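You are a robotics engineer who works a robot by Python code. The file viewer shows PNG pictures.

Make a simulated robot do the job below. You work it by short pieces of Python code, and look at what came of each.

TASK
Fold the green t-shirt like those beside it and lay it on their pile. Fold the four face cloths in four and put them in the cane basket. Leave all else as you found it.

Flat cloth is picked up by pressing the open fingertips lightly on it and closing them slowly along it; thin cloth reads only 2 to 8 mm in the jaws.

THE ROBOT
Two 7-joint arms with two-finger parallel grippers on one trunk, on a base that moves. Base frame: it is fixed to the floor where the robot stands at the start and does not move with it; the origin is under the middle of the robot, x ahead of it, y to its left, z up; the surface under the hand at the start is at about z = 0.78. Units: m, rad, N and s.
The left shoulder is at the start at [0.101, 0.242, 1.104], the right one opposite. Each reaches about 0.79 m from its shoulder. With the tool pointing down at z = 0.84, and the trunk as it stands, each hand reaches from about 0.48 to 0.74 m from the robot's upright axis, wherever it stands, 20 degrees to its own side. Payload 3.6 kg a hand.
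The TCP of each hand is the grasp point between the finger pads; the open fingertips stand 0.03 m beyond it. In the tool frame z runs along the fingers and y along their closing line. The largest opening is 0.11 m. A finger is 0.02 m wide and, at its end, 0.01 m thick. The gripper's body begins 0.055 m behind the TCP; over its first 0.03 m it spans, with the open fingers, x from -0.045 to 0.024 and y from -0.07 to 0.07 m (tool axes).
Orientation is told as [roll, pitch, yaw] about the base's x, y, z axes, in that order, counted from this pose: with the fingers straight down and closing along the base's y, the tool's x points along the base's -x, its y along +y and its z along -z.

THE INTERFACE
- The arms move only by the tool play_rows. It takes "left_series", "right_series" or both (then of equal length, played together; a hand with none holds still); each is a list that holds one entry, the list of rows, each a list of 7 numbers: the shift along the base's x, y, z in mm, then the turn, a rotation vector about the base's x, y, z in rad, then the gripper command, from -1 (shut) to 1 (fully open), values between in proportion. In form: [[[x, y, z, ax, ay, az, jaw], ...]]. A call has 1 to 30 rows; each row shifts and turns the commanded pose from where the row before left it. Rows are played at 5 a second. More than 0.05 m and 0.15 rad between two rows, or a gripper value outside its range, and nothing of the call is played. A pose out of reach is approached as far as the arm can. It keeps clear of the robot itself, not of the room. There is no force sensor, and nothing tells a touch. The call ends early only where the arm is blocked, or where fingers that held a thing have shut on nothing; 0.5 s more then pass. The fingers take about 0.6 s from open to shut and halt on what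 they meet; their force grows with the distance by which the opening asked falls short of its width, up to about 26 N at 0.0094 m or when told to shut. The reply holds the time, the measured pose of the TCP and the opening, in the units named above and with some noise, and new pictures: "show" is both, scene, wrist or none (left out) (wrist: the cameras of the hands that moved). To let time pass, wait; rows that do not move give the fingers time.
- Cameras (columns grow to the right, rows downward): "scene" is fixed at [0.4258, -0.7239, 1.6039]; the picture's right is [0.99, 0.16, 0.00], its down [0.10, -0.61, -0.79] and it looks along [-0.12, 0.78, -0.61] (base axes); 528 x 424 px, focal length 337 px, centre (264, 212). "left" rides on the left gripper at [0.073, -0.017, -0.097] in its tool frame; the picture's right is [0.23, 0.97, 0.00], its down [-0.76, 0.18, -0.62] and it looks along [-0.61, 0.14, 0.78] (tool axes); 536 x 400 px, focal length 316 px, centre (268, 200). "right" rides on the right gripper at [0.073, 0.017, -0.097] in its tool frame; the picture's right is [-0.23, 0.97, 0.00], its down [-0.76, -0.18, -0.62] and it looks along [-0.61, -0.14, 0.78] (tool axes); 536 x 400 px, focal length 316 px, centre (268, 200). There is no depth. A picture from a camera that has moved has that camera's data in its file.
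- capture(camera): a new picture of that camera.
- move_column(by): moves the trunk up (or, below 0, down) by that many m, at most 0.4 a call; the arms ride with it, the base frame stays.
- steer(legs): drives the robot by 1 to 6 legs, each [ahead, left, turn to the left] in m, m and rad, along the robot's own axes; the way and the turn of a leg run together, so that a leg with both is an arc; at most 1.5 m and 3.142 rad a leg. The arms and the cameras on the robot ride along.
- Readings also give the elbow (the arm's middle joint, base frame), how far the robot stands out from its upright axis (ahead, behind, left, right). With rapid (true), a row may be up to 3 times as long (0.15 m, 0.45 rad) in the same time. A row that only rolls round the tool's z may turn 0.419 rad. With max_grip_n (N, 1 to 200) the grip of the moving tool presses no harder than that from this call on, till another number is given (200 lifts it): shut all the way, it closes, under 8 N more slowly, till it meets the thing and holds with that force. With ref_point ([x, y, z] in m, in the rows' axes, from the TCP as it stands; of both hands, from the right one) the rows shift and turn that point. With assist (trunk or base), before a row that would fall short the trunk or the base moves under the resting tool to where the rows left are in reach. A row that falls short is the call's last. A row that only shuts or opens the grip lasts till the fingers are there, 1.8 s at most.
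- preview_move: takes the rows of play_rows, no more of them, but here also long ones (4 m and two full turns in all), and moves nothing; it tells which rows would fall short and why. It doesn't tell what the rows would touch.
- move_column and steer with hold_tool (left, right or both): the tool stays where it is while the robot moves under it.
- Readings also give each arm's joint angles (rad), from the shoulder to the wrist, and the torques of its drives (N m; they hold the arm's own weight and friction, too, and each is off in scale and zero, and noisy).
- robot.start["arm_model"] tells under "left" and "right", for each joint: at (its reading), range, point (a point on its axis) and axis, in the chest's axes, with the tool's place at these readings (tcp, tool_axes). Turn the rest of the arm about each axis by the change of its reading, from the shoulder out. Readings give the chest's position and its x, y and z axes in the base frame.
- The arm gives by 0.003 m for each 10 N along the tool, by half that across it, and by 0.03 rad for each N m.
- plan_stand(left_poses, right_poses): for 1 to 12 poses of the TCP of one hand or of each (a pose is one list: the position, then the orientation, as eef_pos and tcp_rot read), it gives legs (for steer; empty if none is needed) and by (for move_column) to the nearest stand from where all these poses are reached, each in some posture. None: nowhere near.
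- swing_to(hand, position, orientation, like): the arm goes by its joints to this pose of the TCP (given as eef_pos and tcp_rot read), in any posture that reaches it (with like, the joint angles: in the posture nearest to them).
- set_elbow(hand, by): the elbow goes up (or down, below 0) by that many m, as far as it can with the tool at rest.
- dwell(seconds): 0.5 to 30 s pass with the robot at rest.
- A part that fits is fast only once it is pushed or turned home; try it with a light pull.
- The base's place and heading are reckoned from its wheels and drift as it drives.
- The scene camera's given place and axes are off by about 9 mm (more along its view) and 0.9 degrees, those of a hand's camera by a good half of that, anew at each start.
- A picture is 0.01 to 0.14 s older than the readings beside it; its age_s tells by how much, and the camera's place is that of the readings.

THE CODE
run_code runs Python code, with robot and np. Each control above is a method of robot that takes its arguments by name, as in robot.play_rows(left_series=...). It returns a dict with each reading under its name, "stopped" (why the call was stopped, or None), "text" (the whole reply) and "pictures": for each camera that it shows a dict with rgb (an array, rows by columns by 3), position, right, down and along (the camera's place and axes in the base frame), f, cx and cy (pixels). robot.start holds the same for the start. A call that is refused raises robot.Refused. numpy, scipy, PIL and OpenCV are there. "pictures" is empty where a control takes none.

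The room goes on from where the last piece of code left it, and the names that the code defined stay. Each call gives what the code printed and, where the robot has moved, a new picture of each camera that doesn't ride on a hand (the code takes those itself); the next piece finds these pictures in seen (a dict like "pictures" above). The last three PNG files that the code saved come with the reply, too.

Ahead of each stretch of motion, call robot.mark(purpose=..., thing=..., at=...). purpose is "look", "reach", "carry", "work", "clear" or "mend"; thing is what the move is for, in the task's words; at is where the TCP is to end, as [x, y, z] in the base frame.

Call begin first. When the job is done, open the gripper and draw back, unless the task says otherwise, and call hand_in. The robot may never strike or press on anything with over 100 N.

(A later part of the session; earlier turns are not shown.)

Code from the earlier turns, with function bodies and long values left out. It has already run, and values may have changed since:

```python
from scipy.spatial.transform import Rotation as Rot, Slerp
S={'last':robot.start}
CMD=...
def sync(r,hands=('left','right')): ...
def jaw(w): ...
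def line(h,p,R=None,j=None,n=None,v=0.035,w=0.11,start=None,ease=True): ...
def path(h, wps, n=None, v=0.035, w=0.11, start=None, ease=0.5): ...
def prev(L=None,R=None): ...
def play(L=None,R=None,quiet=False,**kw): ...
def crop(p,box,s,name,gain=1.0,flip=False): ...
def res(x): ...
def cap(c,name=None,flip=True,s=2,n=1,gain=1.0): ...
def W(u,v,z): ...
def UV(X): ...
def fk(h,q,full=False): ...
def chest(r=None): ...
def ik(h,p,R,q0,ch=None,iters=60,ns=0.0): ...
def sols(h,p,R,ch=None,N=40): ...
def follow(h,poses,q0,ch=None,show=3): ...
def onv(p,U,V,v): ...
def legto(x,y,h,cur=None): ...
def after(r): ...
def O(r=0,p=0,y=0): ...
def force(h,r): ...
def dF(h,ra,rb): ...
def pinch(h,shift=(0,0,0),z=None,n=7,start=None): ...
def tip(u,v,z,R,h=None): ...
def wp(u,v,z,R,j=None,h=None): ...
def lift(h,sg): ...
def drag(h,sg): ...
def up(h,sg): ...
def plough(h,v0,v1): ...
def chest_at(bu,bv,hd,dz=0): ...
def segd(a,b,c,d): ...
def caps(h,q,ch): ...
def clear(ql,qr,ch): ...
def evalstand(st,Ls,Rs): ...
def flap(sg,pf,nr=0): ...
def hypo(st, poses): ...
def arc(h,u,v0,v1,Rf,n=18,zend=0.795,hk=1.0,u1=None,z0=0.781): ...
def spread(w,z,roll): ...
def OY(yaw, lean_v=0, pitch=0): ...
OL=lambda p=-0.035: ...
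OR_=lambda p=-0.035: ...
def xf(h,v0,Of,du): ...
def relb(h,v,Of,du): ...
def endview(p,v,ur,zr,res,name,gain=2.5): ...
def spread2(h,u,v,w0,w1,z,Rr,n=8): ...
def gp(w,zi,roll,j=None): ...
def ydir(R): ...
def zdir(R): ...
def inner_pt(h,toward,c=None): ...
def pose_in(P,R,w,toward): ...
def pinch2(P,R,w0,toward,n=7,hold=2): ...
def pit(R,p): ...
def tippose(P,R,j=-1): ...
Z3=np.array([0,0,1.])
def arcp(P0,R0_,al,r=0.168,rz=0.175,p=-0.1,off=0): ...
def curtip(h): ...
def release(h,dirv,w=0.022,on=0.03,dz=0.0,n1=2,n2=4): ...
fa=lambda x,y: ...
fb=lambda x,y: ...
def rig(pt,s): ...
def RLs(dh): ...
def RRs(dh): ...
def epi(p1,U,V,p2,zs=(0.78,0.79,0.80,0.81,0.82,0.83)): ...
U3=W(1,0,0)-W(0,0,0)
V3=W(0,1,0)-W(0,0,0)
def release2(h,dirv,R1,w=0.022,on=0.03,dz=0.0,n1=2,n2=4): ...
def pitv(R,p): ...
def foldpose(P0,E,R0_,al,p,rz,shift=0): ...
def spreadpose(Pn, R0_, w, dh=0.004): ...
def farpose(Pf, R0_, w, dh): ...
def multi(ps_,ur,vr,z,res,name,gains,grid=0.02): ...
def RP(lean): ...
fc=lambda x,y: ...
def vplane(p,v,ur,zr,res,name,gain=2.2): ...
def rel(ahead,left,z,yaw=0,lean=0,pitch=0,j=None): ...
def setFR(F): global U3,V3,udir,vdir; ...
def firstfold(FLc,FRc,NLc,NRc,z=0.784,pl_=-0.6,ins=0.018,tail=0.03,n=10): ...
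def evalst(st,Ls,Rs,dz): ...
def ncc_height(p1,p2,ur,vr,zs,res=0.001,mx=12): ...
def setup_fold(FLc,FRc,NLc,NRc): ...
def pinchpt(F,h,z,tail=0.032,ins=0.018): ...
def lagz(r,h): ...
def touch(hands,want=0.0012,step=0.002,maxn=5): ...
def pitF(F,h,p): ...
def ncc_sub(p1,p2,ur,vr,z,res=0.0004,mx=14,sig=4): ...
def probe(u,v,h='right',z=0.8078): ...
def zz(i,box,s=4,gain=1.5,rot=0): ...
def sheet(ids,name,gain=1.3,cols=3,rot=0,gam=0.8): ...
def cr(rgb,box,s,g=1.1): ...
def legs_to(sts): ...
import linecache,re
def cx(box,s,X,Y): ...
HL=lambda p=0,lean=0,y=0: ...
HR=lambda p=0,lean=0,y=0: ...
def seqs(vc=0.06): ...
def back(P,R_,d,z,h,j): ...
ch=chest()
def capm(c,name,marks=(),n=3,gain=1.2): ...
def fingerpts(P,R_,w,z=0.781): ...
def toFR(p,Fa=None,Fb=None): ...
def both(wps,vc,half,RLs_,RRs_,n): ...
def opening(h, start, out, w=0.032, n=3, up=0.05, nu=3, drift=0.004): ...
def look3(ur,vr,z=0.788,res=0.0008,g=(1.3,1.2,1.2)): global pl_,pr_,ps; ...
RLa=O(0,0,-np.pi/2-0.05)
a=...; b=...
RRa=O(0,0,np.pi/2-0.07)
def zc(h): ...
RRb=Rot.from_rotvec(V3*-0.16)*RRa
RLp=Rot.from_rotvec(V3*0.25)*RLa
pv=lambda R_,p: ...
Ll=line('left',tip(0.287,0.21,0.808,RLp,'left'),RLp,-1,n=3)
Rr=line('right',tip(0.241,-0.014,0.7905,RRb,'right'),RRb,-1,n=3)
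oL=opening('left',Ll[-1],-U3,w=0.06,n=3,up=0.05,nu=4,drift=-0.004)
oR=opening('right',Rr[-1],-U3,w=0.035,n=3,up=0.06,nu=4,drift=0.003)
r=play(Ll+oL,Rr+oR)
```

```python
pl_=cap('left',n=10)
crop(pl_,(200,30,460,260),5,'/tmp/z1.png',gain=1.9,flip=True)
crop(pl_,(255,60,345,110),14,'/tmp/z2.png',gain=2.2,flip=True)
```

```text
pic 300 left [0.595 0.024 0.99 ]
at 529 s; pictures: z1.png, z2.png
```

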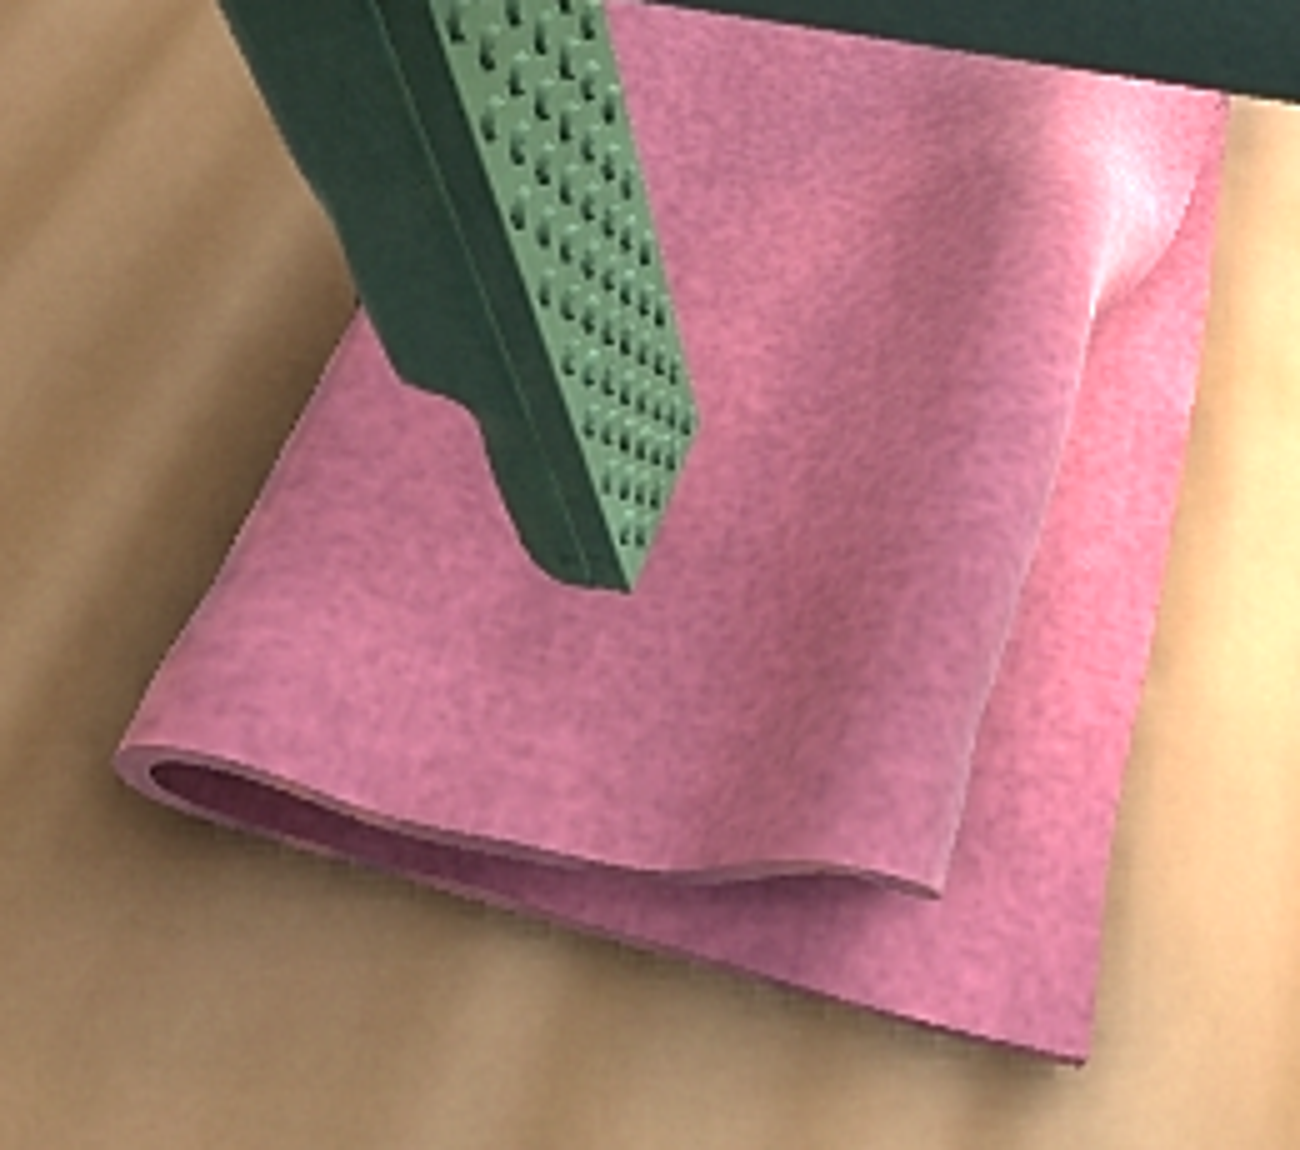

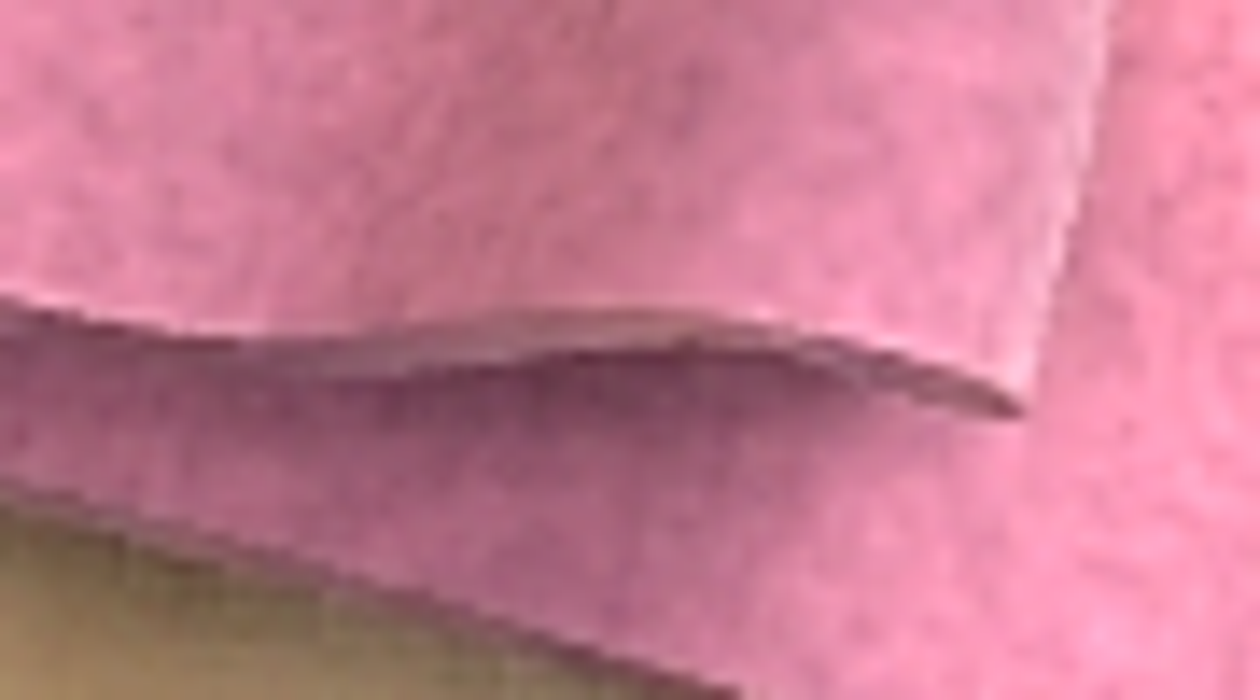

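```python
pr_=cap('right',n=12); ps=toFR(cap('scene',n=12))
crop(pr_,(255,180,335,265),14,'/tmp/z1.png',gain=1.4,flip=True)
crop(ps,(325,285,400,345),14,'/tmp/z2.png',gain=1.4)
```

```text
pic 301 right [ 0.467 -0.33   0.967]
pic 302 scene [ 0.426 -0.719  1.598]
at 529 s; pictures: z1.png, z2.png
```

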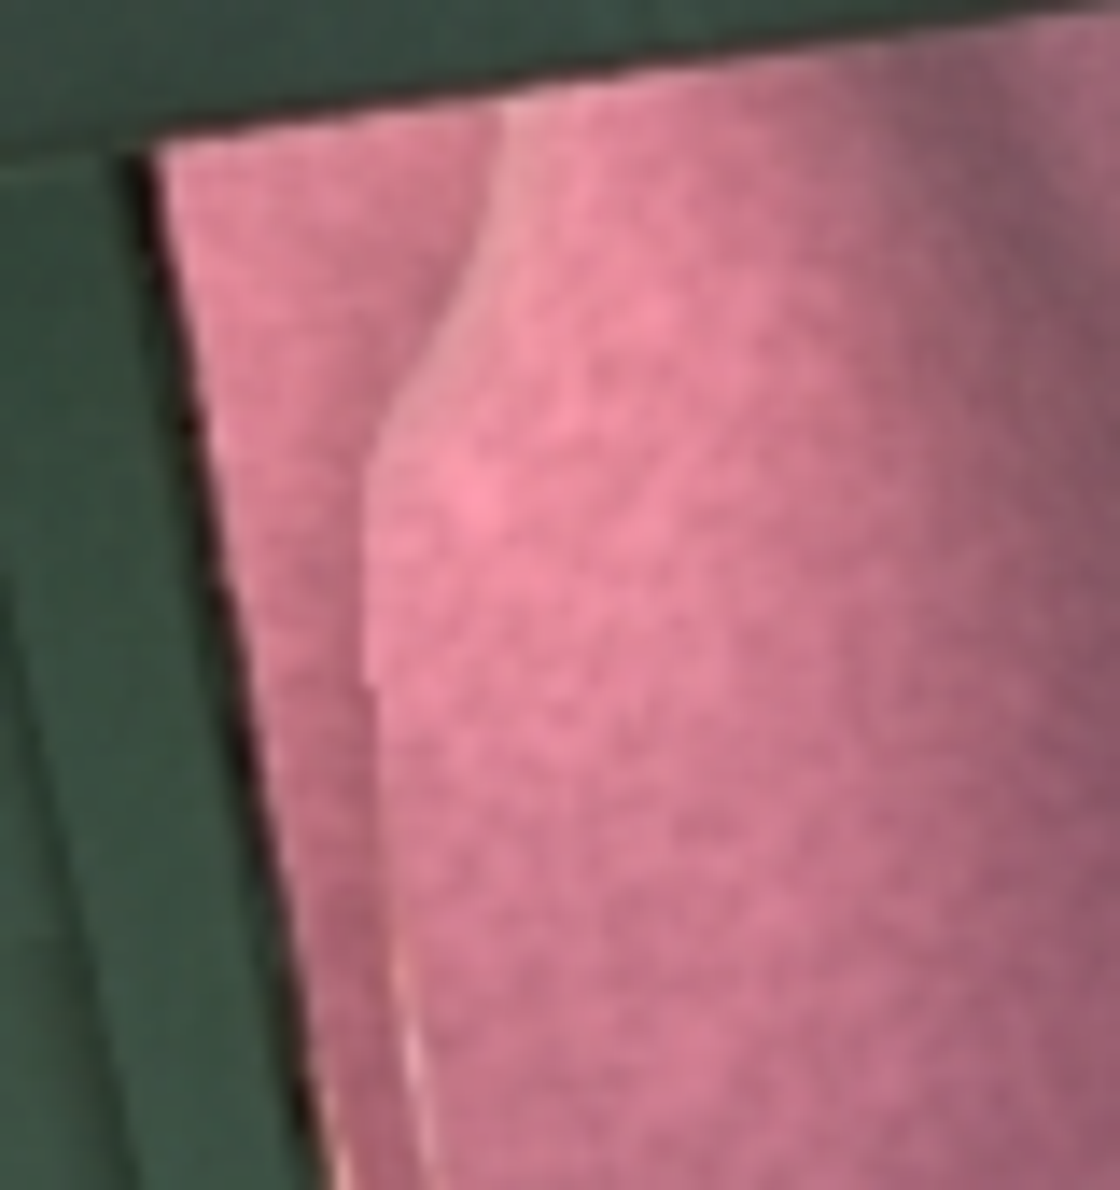

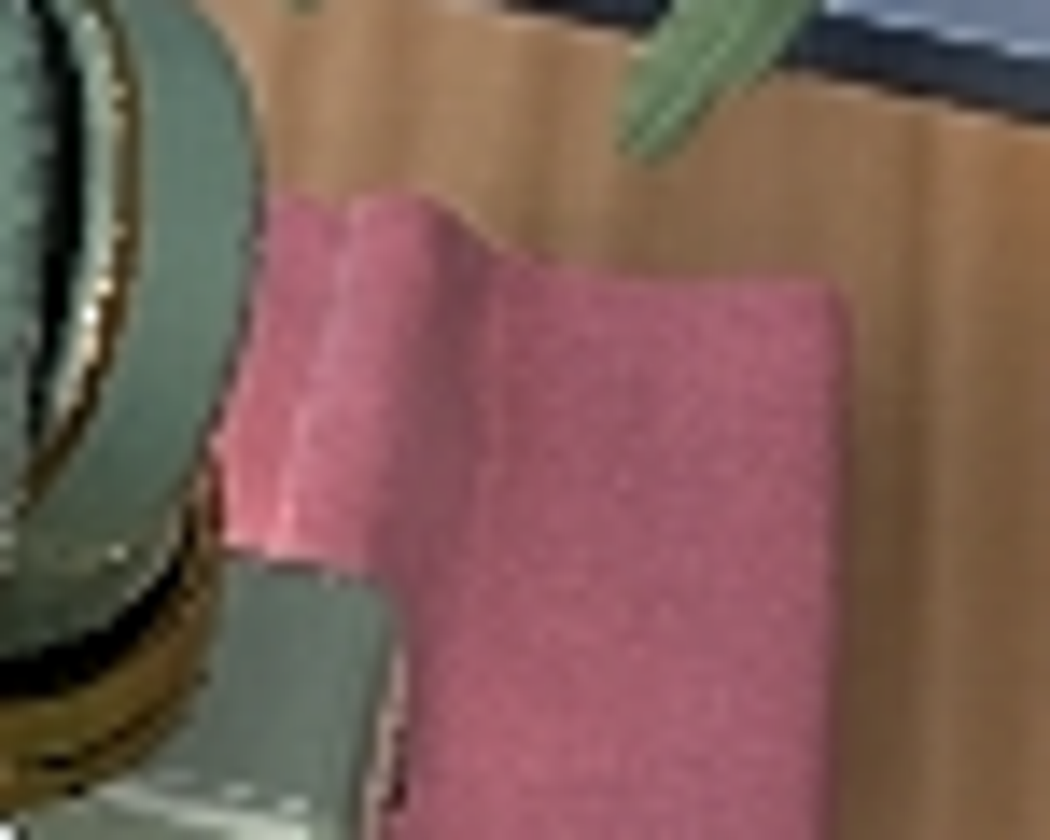

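```python
sync(S['last'])
RLb=pv(RLa,-0.12)
Pl=W(0.272,0.200,0.7868+zc('left'))
a0=pose_in(Pl,RLb,0.034,U3)
Ll=path('left',[(a0[0]+Z3*0.015,RLb,a0[2]),a0],n=6)
Ll+=pinch2(Pl,RLb,0.034,U3,n=6,hold=1)
robot.mark(purpose='mend',thing='pink face cloth',at=[float(x) for x in Ll[-1][0]])
r=play(Ll,None,max_grip_n=8)
pl_=capm('left','/tmp/l.png',gain=1.5)
```

```text
t=532.8 stopped: None
  left [ 0.5717 -0.0585  0.8161] [ 0.115  0.009 -1.689] open 0.011 cmd-meas [-0.3  0.7  0.1] elbow [0.422, 0.2029, 1.019]
  right [ 0.5072 -0.2682  0.8783] [-0.159 -0.01   1.435] open 0.0354 cmd-meas [-0.1 -0.5  0. ] elbow [0.3511, -0.5272, 1.067]
  base [0.0123, -0.1003, -0.065] chest [0.0943, -0.1033, 1.1065]
pic 303 left [0.554 0.014 0.914]
at 533 s; pictures: scene, l.png
```

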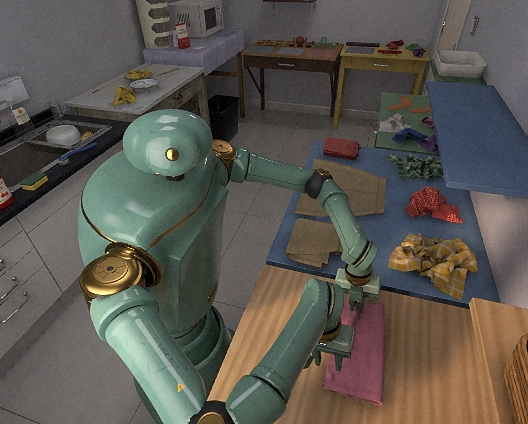

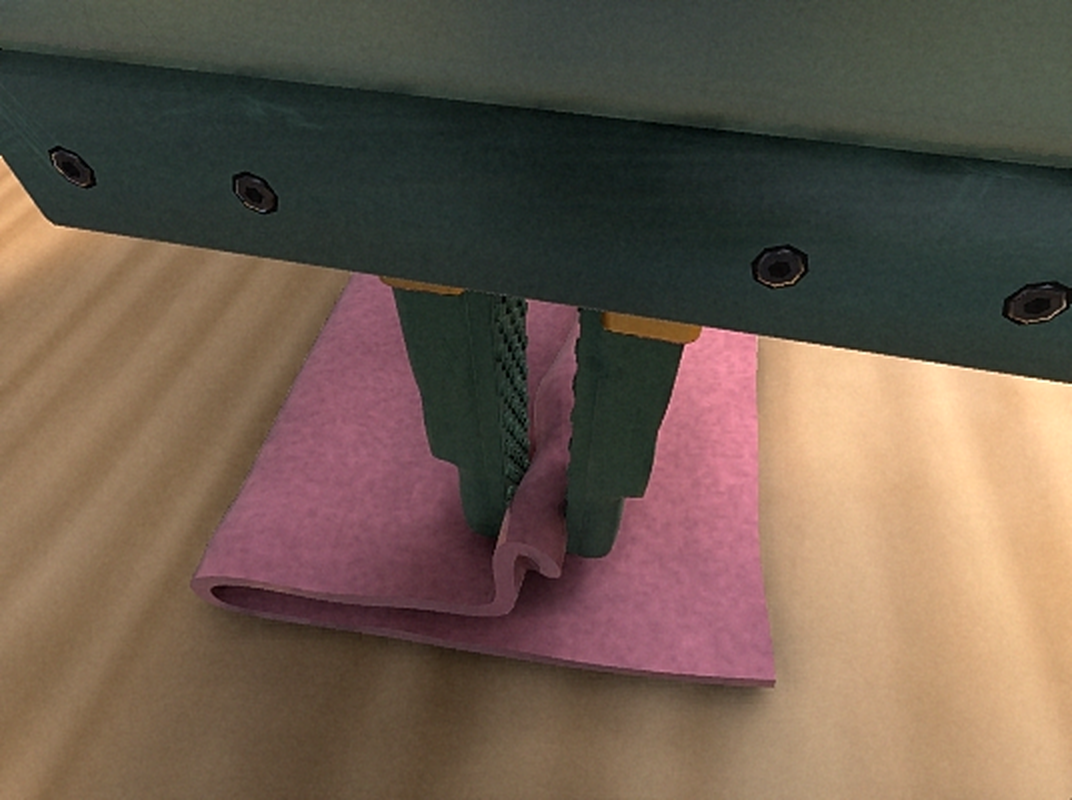

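```python
pl_=cap('left',n=10)
crop(pl_,(235,80,305,170),13,'/tmp/z1.png',gain=2.4,flip=True)
```

```text
pic 304 left [0.554 0.014 0.914]
at 533 s; pictures: z1.png
```

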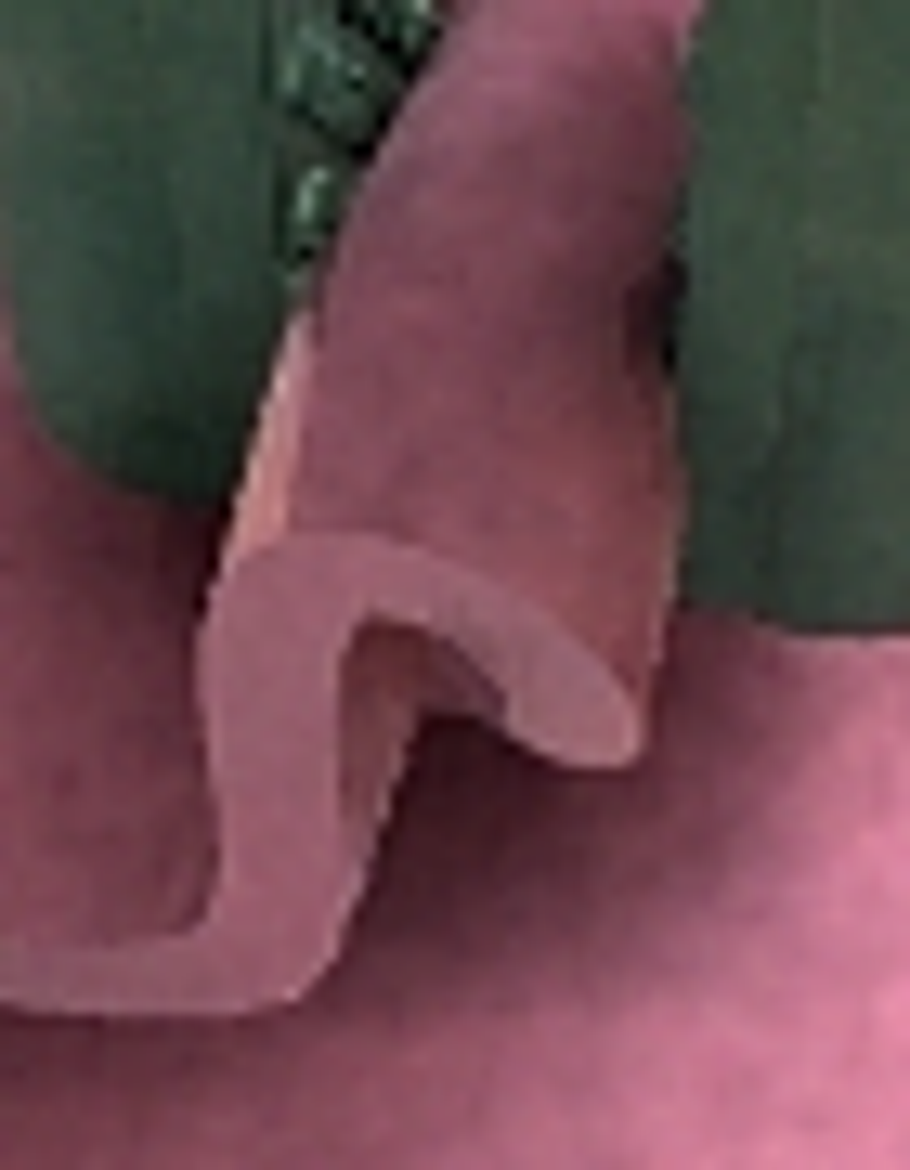

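```python
sync(S['last'])
P0=curtip('left'); u0,v0,_=UV(P0)
Ll=path('left',[wp(u0-0.012,v0+0.008,0.805,RLb,-1),wp(u0-0.028,v0+0.014,0.80,RLb,-1),wp(u0-0.03,v0+0.014,0.793,RLb,-1)],n=5)
Ll+=opening('left',Ll[-1],-U3,w=0.045,n=3,up=0.06,nu=4,drift=0.002)
robot.mark(purpose='mend',thing='pink face cloth',at=[float(x) for x in Ll[4][0]])
r=play(Ll,None)
look3((0.12,0.42),(-0.12,0.28),g=(1.5,1.2,1.2))
```

```text
t=535.9 stopped: None
  left [ 0.5211 -0.0394  0.8803] [ 0.122  0.    -1.681] open 0.045 cmd-meas [ 0.3 -0.5 -0.1] elbow [0.42, 0.2421, 1.0618]
  right [ 0.5073 -0.2682  0.8783] [-0.159 -0.01   1.435] open 0.0354 cmd-meas [-0.1  0.   0. ] elbow [0.3511, -0.5272, 1.067]
  base [0.0123, -0.1003, -0.065] chest [0.0944, -0.1032, 1.1065]
pic 305 left [0.503 0.034 0.977]
pic 306 right [ 0.467 -0.33   0.966]
pic 307 scene [ 0.426 -0.719  1.598]
at 536 s; pictures: scene, l.png, r.png, z1.png
```

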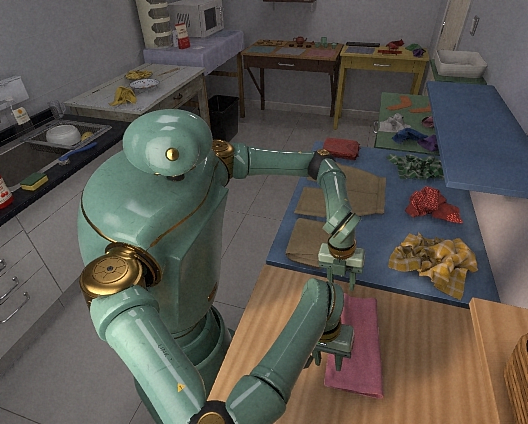

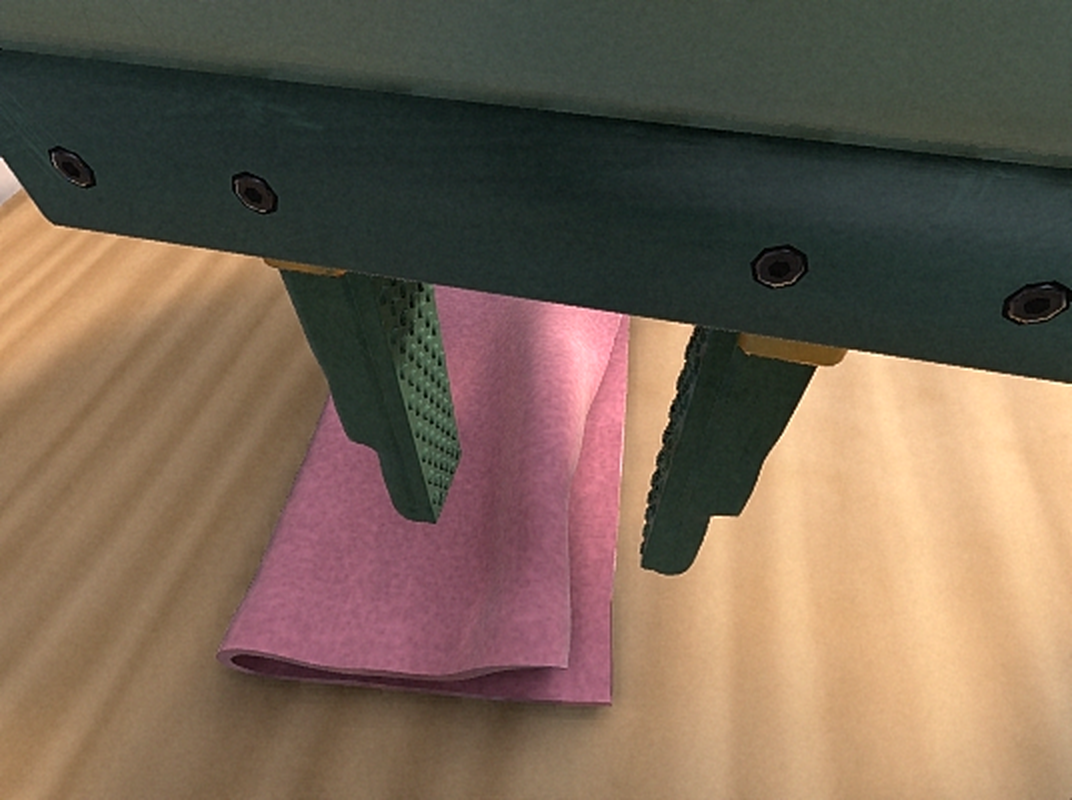

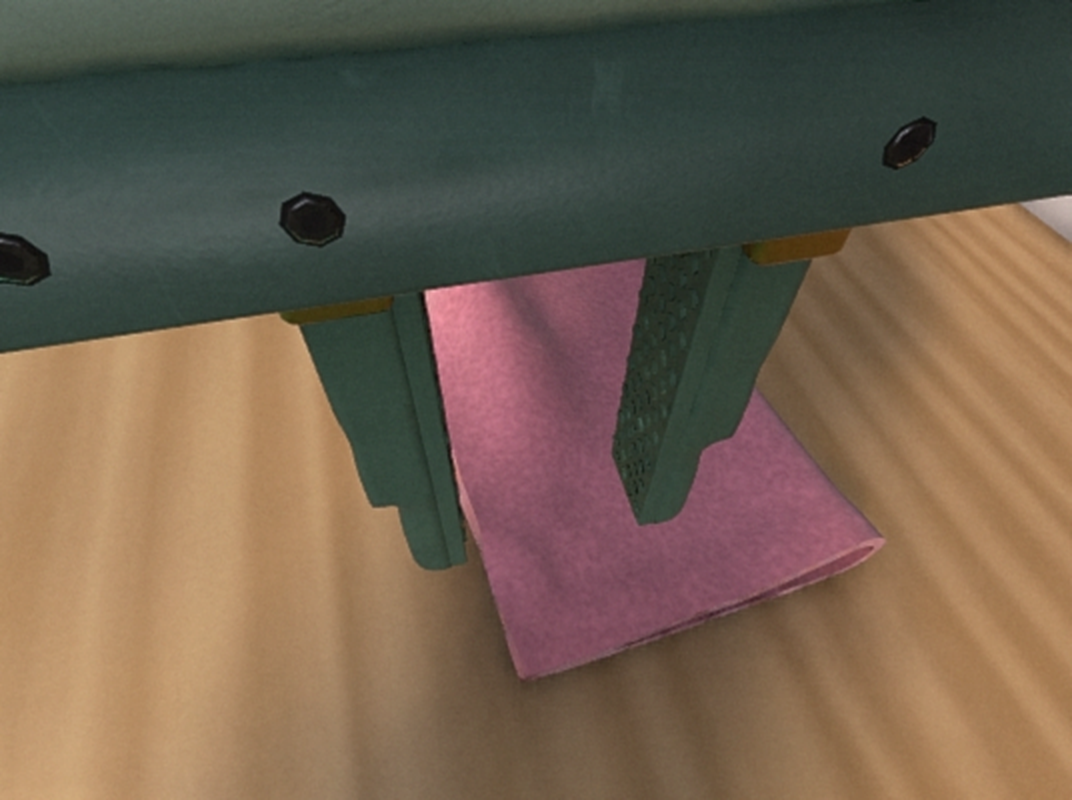

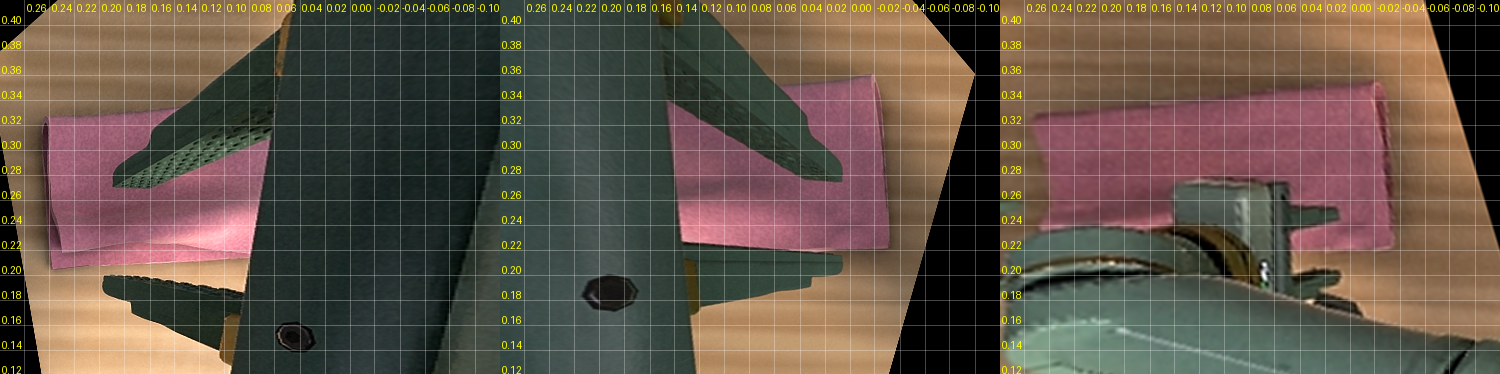

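```python
sync(S['last'])
def flap_pinch(h,E,d,ins,w0,zin,zout=0.7785,tmax=0.4,yaw_ref=0.0,pitch=0.0,n=7,wend=0.0):
    """E: point on the edge (u,v); d: unit (u,v) pointing into the cloth. Inner finger rests ins inside at height zin, outer sweeps along the table."""
    d=np.array(d,float); d/=np.linalg.norm(d); D=U3*d[0]+V3*d[1]
    an=np.arctan2(-d[0],d[1])
    yaw=min([an+k*np.pi for k in (-2,-1,0,1,2)],key=lambda a:abs(a-yaw_ref))
    R0=O(0,pitch,yaw); ax=np.cross(D,Z3)   # turning about ax by +t makes the fingers point along D
    dz=0.01*abs(np.sin(pitch))
    P=W(E[0]+d[0]*ins,E[1]+d[1]*ins,zin+dz+zc(h)); out=[]
    for i in range(n+1):
        w=w0+(wend-w0)*i/n; t=np.arcsin(min((zin-zout)/max(w,1e-3),np.sin(tmax)))
        R_=Rot.from_rotvec(ax*t)*R0
        out.append(pose_in(P,R_,w,D))
    return out,R0
dax=np.array([-0.088,0.996])
fp,R0=flap_pinch('left',(0.289,-0.024),dax,0.032,0.044,0.7862)
print(zdir(fp[0][1]),zdir(fp[-1][1]))
Ll=path('left',[wp(0.26,0.12,0.87,O(0,0,-0.7),jaw(0.044)),(fp[0][0]+Z3*0.03,fp[0][1],fp[0][2])],n=16,ease=0.3)
RW=O(0,-0.5,0.0)
Rr=path('right',[wp(0.28,-0.16,0.9,O(0,-0.3,0.7),jaw(0.05)),wp(0.41,-0.25,0.89,RW,jaw(0.06))],n=16,ease=0.3)
r=prev(Ll+fp,Rr)
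ch=chest(); a=follow('left',Ll,S['last']['left_joint angles'],ch,show=0); b=follow('right',Rr,S['last']['right_joint angles'],ch,show=0)
print(np.round([clear(x[0],y[0],ch)[0] for x,y in zip(a,b)],2), np.round([UV(y[2])[1] for y in b],2))
```

```text
[-0.0037  0.175  -0.9846] [-0.0083  0.3893 -0.9211]
left hand would fall short: row 14, 15, 16, 17, 20, 21 (row 14: joint 2 at its end (1 is at the shoulder); short by 0.012 m and 0.052 rad; no clear posture reaches the last pose from here; it does with the base 0.0 m ahead and -0.2 to the left; with assist the robot looks for a place from which the rows are in reach)
Traceback (most recent call last):
  File "code210", line 22, in <module>
    ch=chest(); a=follow('left',Ll,S['last']['left_joint angles'],ch,show=0); b=follow('right',Rr,S['last']['right_joint angles'],ch,show=0)
                  ~~~~~~^^^^^^^^^^^^^^^^^^^^^^^^^^^^^^^^^^^^^^^^^^^^^^^^^^^^
  File "code15", line 12, in follow
    q,e,el=ik(h,p,R,q,ch,ns=0.004,iters=40); lo,hi=LIM[h].T; m=np.minimum(q-lo,hi-q); out.append((q,e,el,m.min()))
           ~~^^^^^^^^^^^^^^^^^^^^^^^^^^^^^^
  File "code14", line 6, in ik
    c0,C=ch or chest(); pt=C.T@(np.array(p)-c0); Rt=C.T@R.as_matrix()@R0
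                                                    ~~~~~~~~~~~~~~~~~^~~
ValueError: matmul: Input operand 1 does not have enough dimensions (has 0, gufunc core with signature (n?,k),(k,m?)->(n?,m?) requires 1)
at 536 s; pictures: scene
```

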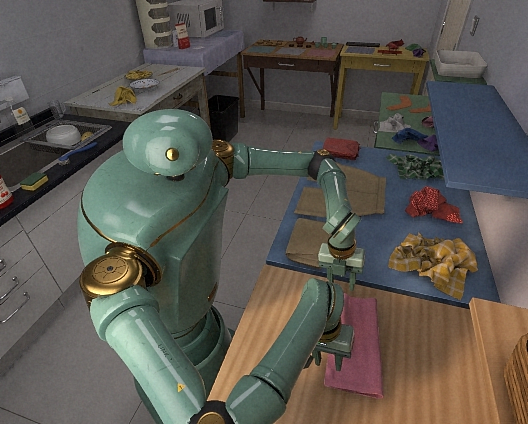

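```python
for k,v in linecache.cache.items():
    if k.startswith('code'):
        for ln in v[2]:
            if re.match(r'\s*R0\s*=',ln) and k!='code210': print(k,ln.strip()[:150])
Rf0=R0; R0=np.diag([-1.,1,-1])
ch=chest(); t,Rr_=fk('left',S['last']['left_joint angles']); print((ch[1]@Rr_).round(2),(CMD['left']['R'].as_matrix()@R0).round(2))
lg=legs_to([(-0.287,0.03,0)]); print(lg)
```

```text
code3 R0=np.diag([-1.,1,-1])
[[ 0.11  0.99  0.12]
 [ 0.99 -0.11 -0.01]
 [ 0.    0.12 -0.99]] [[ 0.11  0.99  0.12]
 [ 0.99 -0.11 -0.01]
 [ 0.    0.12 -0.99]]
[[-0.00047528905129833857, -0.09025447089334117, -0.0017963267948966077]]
at 536 s; pictures: none, as the robot has not moved
```

```python
robot.mark(purpose='reach',thing='pink face cloth',at=[float(x) for x in CMD['left']['p']-V3*0.09])
r=robot.steer(legs=lg); after(r); print(UV(r['robot x, y, heading'][:2]))
look3((0.12,0.42),(-0.12,0.28),z=0.786,g=(1.5,1.2,1.2))
Ll=path('left',[(fp[0][0]+Z3*0.03,fp[0][1],fp[0][2])],n=16,ease=0.3)
Rr=path('right',[wp(0.41,-0.25,0.89,RW,jaw(0.06))],n=16,ease=0.3)
r=prev(Ll+fp,Rr)
ch=chest(); a=follow('left',Ll,S['last']['left_joint angles'],ch,show=0); b=follow('right',Rr,S['last']['right_joint angles'],ch,show=0)
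print(np.round([clear(x[0],y[0],ch)[0] for x,y in zip(a,b)],2), np.round([UV(y[2])[1] for y in b],2))
```

```text
t=537.3 stopped: None
  left [ 0.5161 -0.1308  0.8804] [ 0.12   0.    -1.683] open 0.045 cmd-meas [0. 0. 0.] elbow [0.415, 0.1511, 1.0619]
  right [ 0.5018 -0.3594  0.8786] [-0.159 -0.006  1.433] open 0.0354 cmd-meas [0. 0. 0.] elbow [0.3461, -0.6172, 1.0669]
  base [0.0051, -0.1893, -0.061] chest [0.0887, -0.1938, 1.1067]
[-0.2878  0.031 ]
pic 308 left [ 0.498 -0.058  0.977]
pic 309 right [ 0.462 -0.421  0.967]
pic 310 scene [ 0.426 -0.719  1.598]
left hand would fall short: row 21 (row 21: joint 2 at its end (1 is at the shoulder); short by 0.001 m and 0.087 rad; the last pose is in reach with the trunk moved by -0.05 m; with assist the robot looks for a place from which the rows are in reach)
[0.11 0.11 0.11 0.11 0.1  0.09 0.09 0.08 0.08 0.08 0.08 0.08 0.08 0.08 0.08 0.08] [-0.38 -0.38 -0.39 -0.39 -0.4  -0.4  -0.4  -0.41 -0.41 -0.41 -0.41 -0.41 -0.4  -0.4  -0.4  -0.4 ]
at 537 s; pictures: scene, l.png, r.png, z1.png
```

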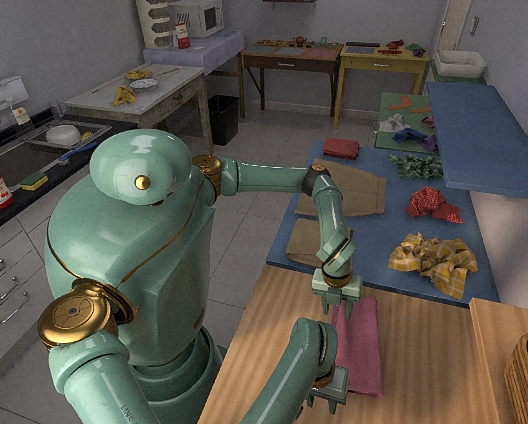

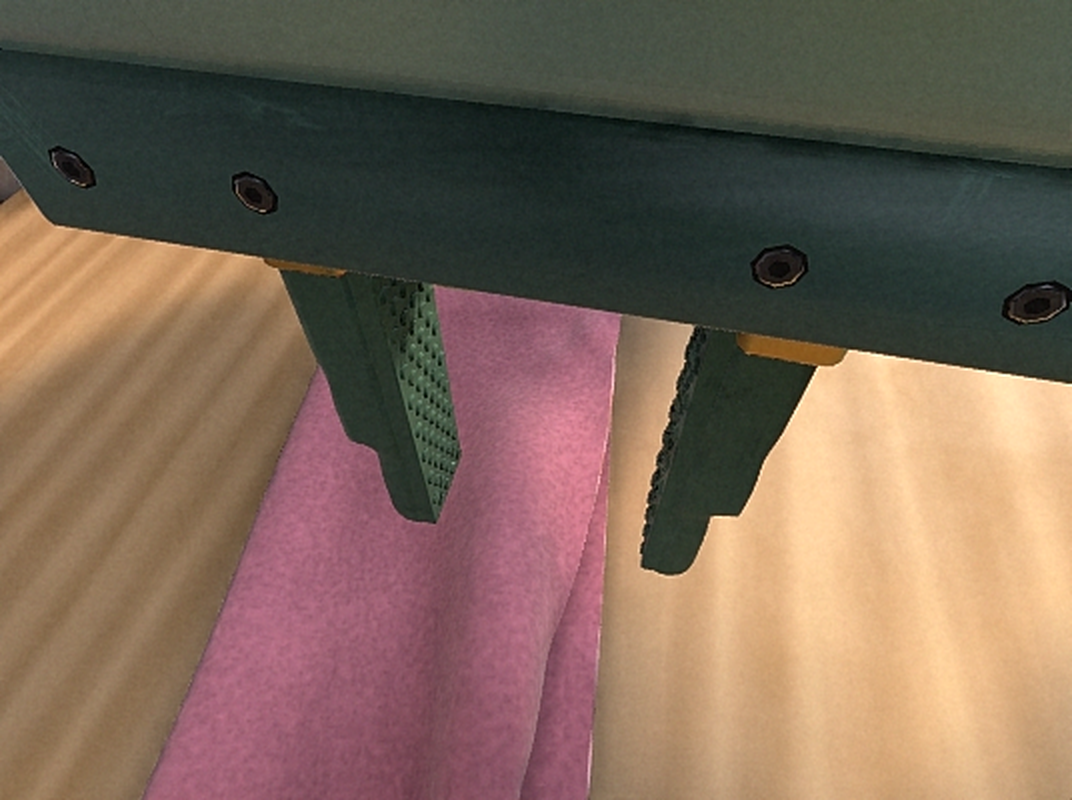

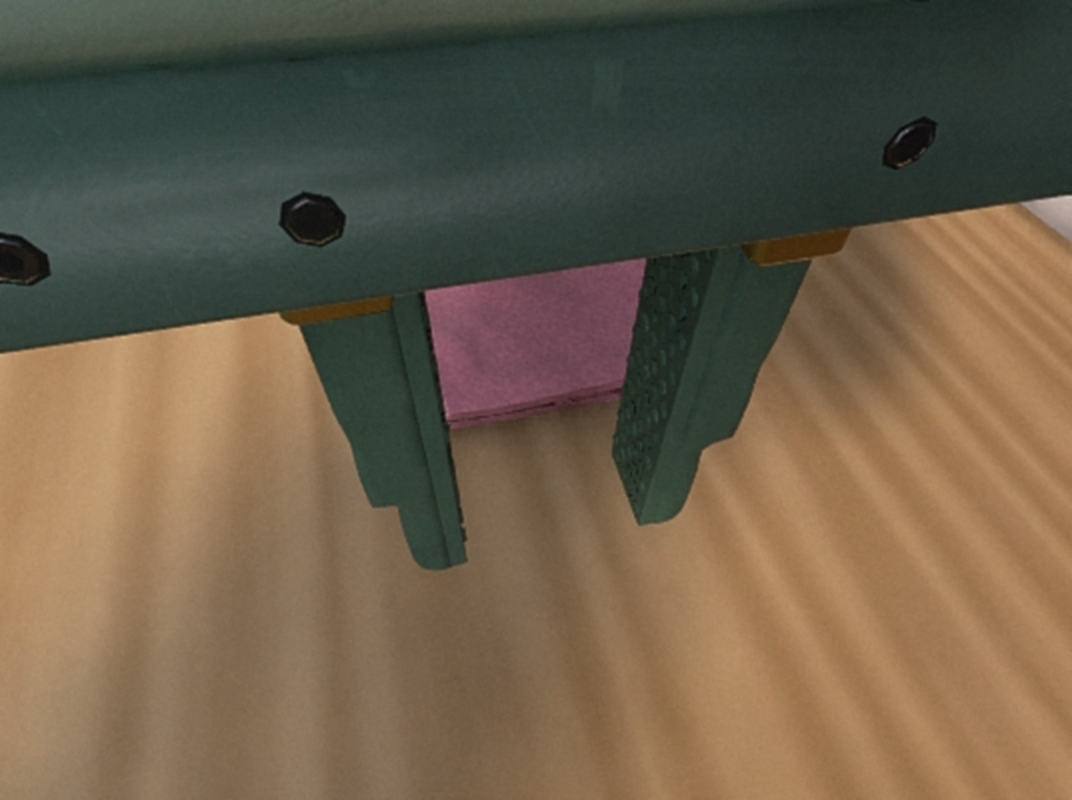

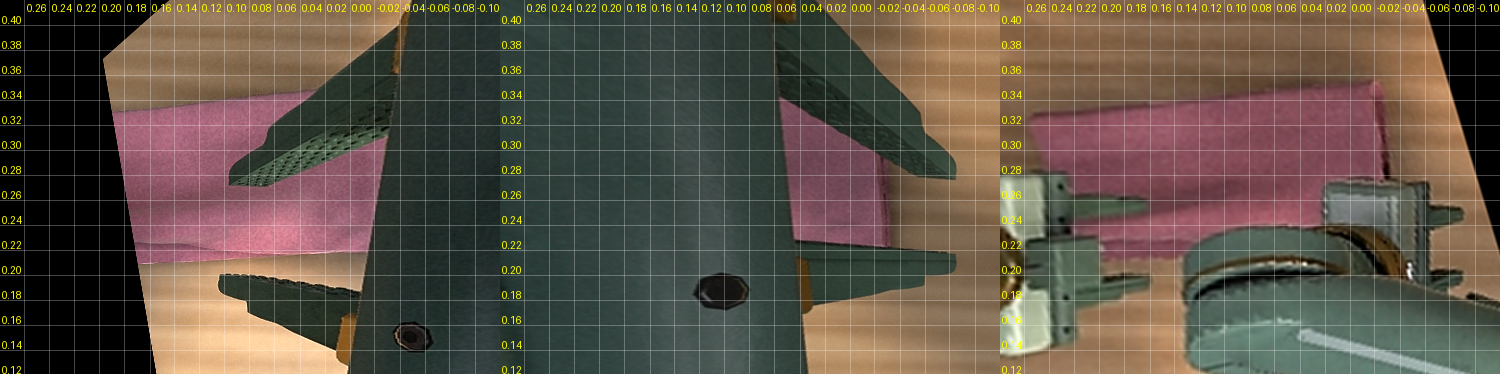

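```python
fp,Rf0=flap_pinch('left',(0.289,-0.025),dax,0.033,0.044,0.7862,tmax=0.28)
Ll=path('left',[(fp[0][0]+Z3*0.025,fp[0][1],fp[0][2])],n=16,ease=0.3)
Ll+=line('left',*fp[0],n=3,start=Ll[-1])
Rr=path('right',[wp(0.41,-0.25,0.89,RW,jaw(0.07))],n=16,ease=0.3)
r=prev(Ll+fp,Rr)
if 'every row' in r['text']:
    robot.mark(purpose='reach',thing='pink face cloth',at=[float(x) for x in Ll[-1][0]])
    r=play(Ll,Rr,max_grip_n=10)
    pl_=capm('left','/tmp/l.png',gain=1.5); pr_=capm('right','/tmp/r.png',gain=1.4,n=6)
```

```text
every row is in reach
t=541.6 stopped: None
  left [ 0.5765 -0.2774  0.812 ] [0.176 0.    0.016] open 0.045 cmd-meas [ 0.3 -0.2 -0.5] elbow [0.403, -0.0859, 1.0571]
  right [ 0.6683 -0.5155  0.9163] [ 0.005 -0.5   -0.068] open 0.0704 cmd-meas [-0.   0.2  0. ] elbow [0.322, -0.646, 1.065]
  base [0.0051, -0.1893, -0.061] chest [0.0884, -0.1935, 1.1068]
pic 311 left [ 0.507 -0.31   0.907]
pic 312 right [ 0.568 -0.492  0.966]
at 542 s; pictures: scene, l.png, r.png
```

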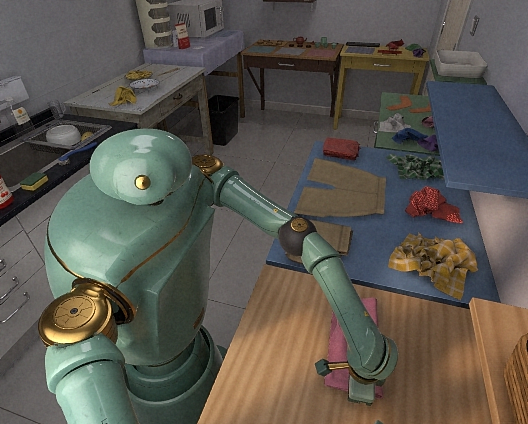

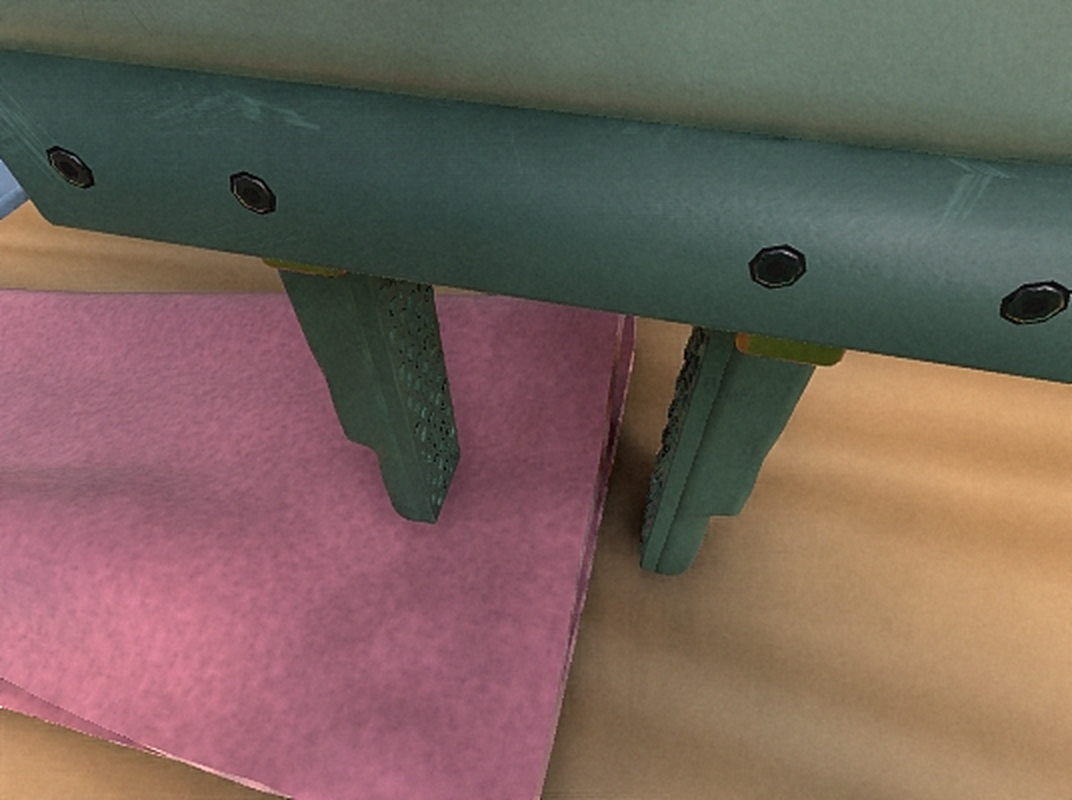

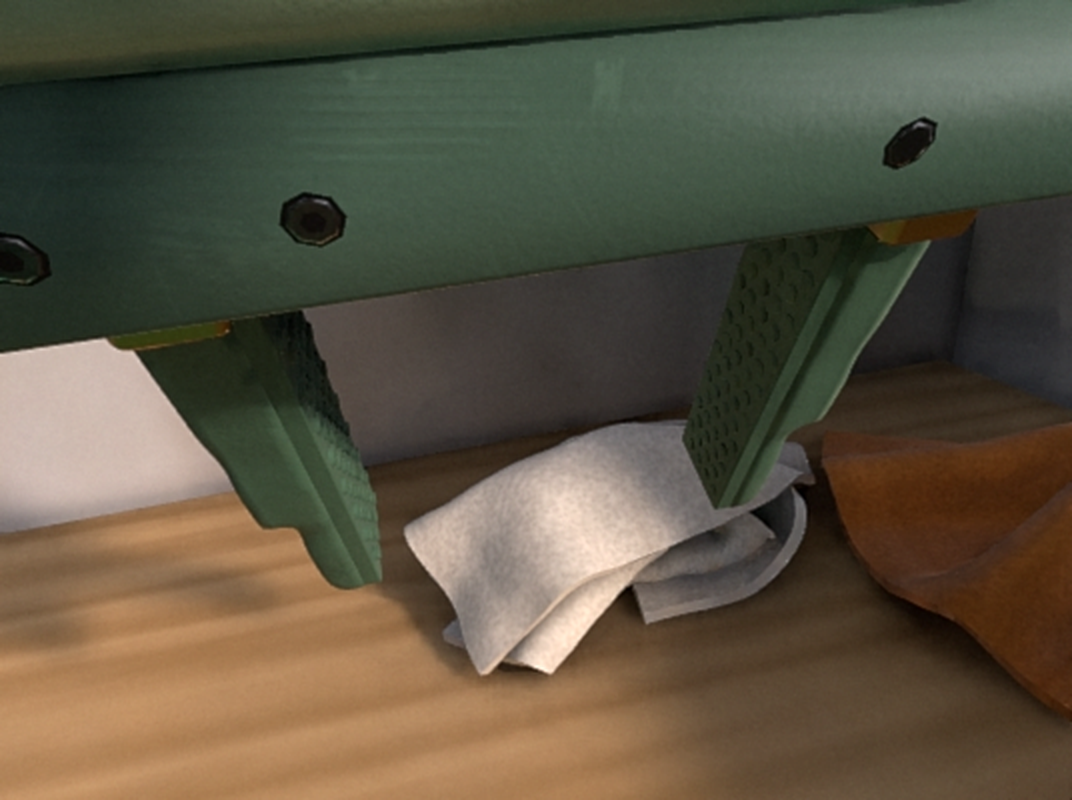

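```python
robot.mark(purpose='work',thing='pink face cloth',at=[float(x) for x in fp[-1][0]])
def hold(seq,k=3,dz=0.0004):
    p,R_,j=seq[-1]; return seq+[(p+Z3*dz*(i+1),R_,j) for i in range(k)]
r=play(hold(fp[1:],3),None)
pl_=capm('left','/tmp/l.png',gain=1.5)
```

```text
t=543.9 stopped: None
  left [ 0.5769 -0.2584  0.8163] [0.283 0.    0.021] open 0.0047 cmd-meas [-0.5 -0.5 -0.5] elbow [0.4019, -0.089, 1.058]
  right [ 0.6685 -0.5154  0.9162] [ 0.004 -0.5   -0.068] open 0.0704 cmd-meas [-0.2  0.1  0.1] elbow [0.322, -0.646, 1.065]
  base [0.0051, -0.1893, -0.061] chest [0.0886, -0.1935, 1.1068]
pic 313 left [ 0.507 -0.301  0.907]
at 544 s; pictures: scene, l.png
```

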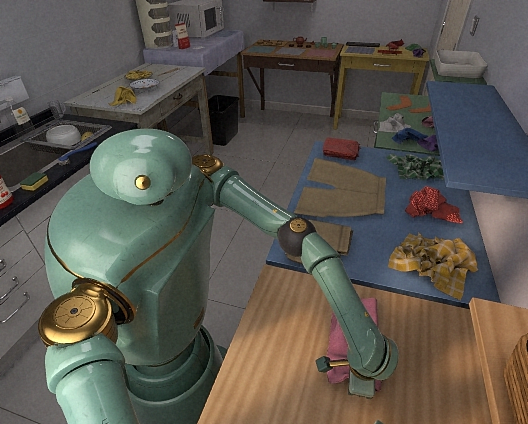

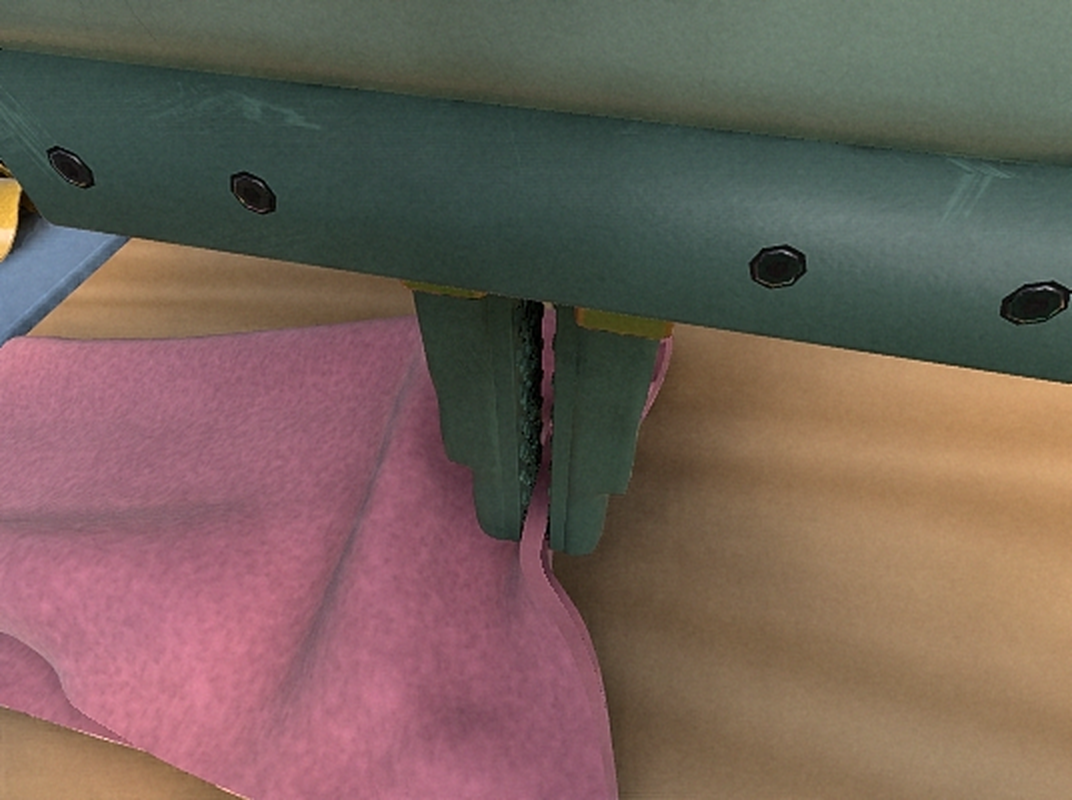

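```python
sync(S['last'])
P0=curtip('left'); print(UV(P0))
u0,v0,_=UV(P0)
Rm=Rot.from_rotvec(np.cross(V3,Z3)*0.15)*Rf0
Ll=path('left',[wp(u0-0.001,v0+0.008,0.812,CMD['left']['R'],-1),wp(u0-0.003,v0+0.026,0.838,Rm,-1)],n=4,ease=0.3)
r=play(Ll,None)
pl_=capm('left','/tmp/l.png',gain=1.5,n=6)
crop(pl_,(180,0,330,200),6,'/tmp/z1.png',gain=2,flip=True)
```

```text
[0.2866 0.0085 0.7875]
t=545.3 stopped: None
  left [ 0.5752 -0.2285  0.8671] [ 0.15  -0.014  0.019] open 0.0045 cmd-meas [-0.   0.1  0.6] elbow [0.4309, -0.006, 1.0941]
  right [ 0.6685 -0.5156  0.916 ] [ 0.005 -0.499 -0.068] open 0.0704 cmd-meas [0.  0.2 0.2] elbow [0.322, -0.646, 1.065]
  base [0.0051, -0.1893, -0.061] chest [0.0888, -0.1937, 1.1067]
pic 314 left [ 0.504 -0.258  0.962]
at 546 s; pictures: scene, l.png, z1.png
```

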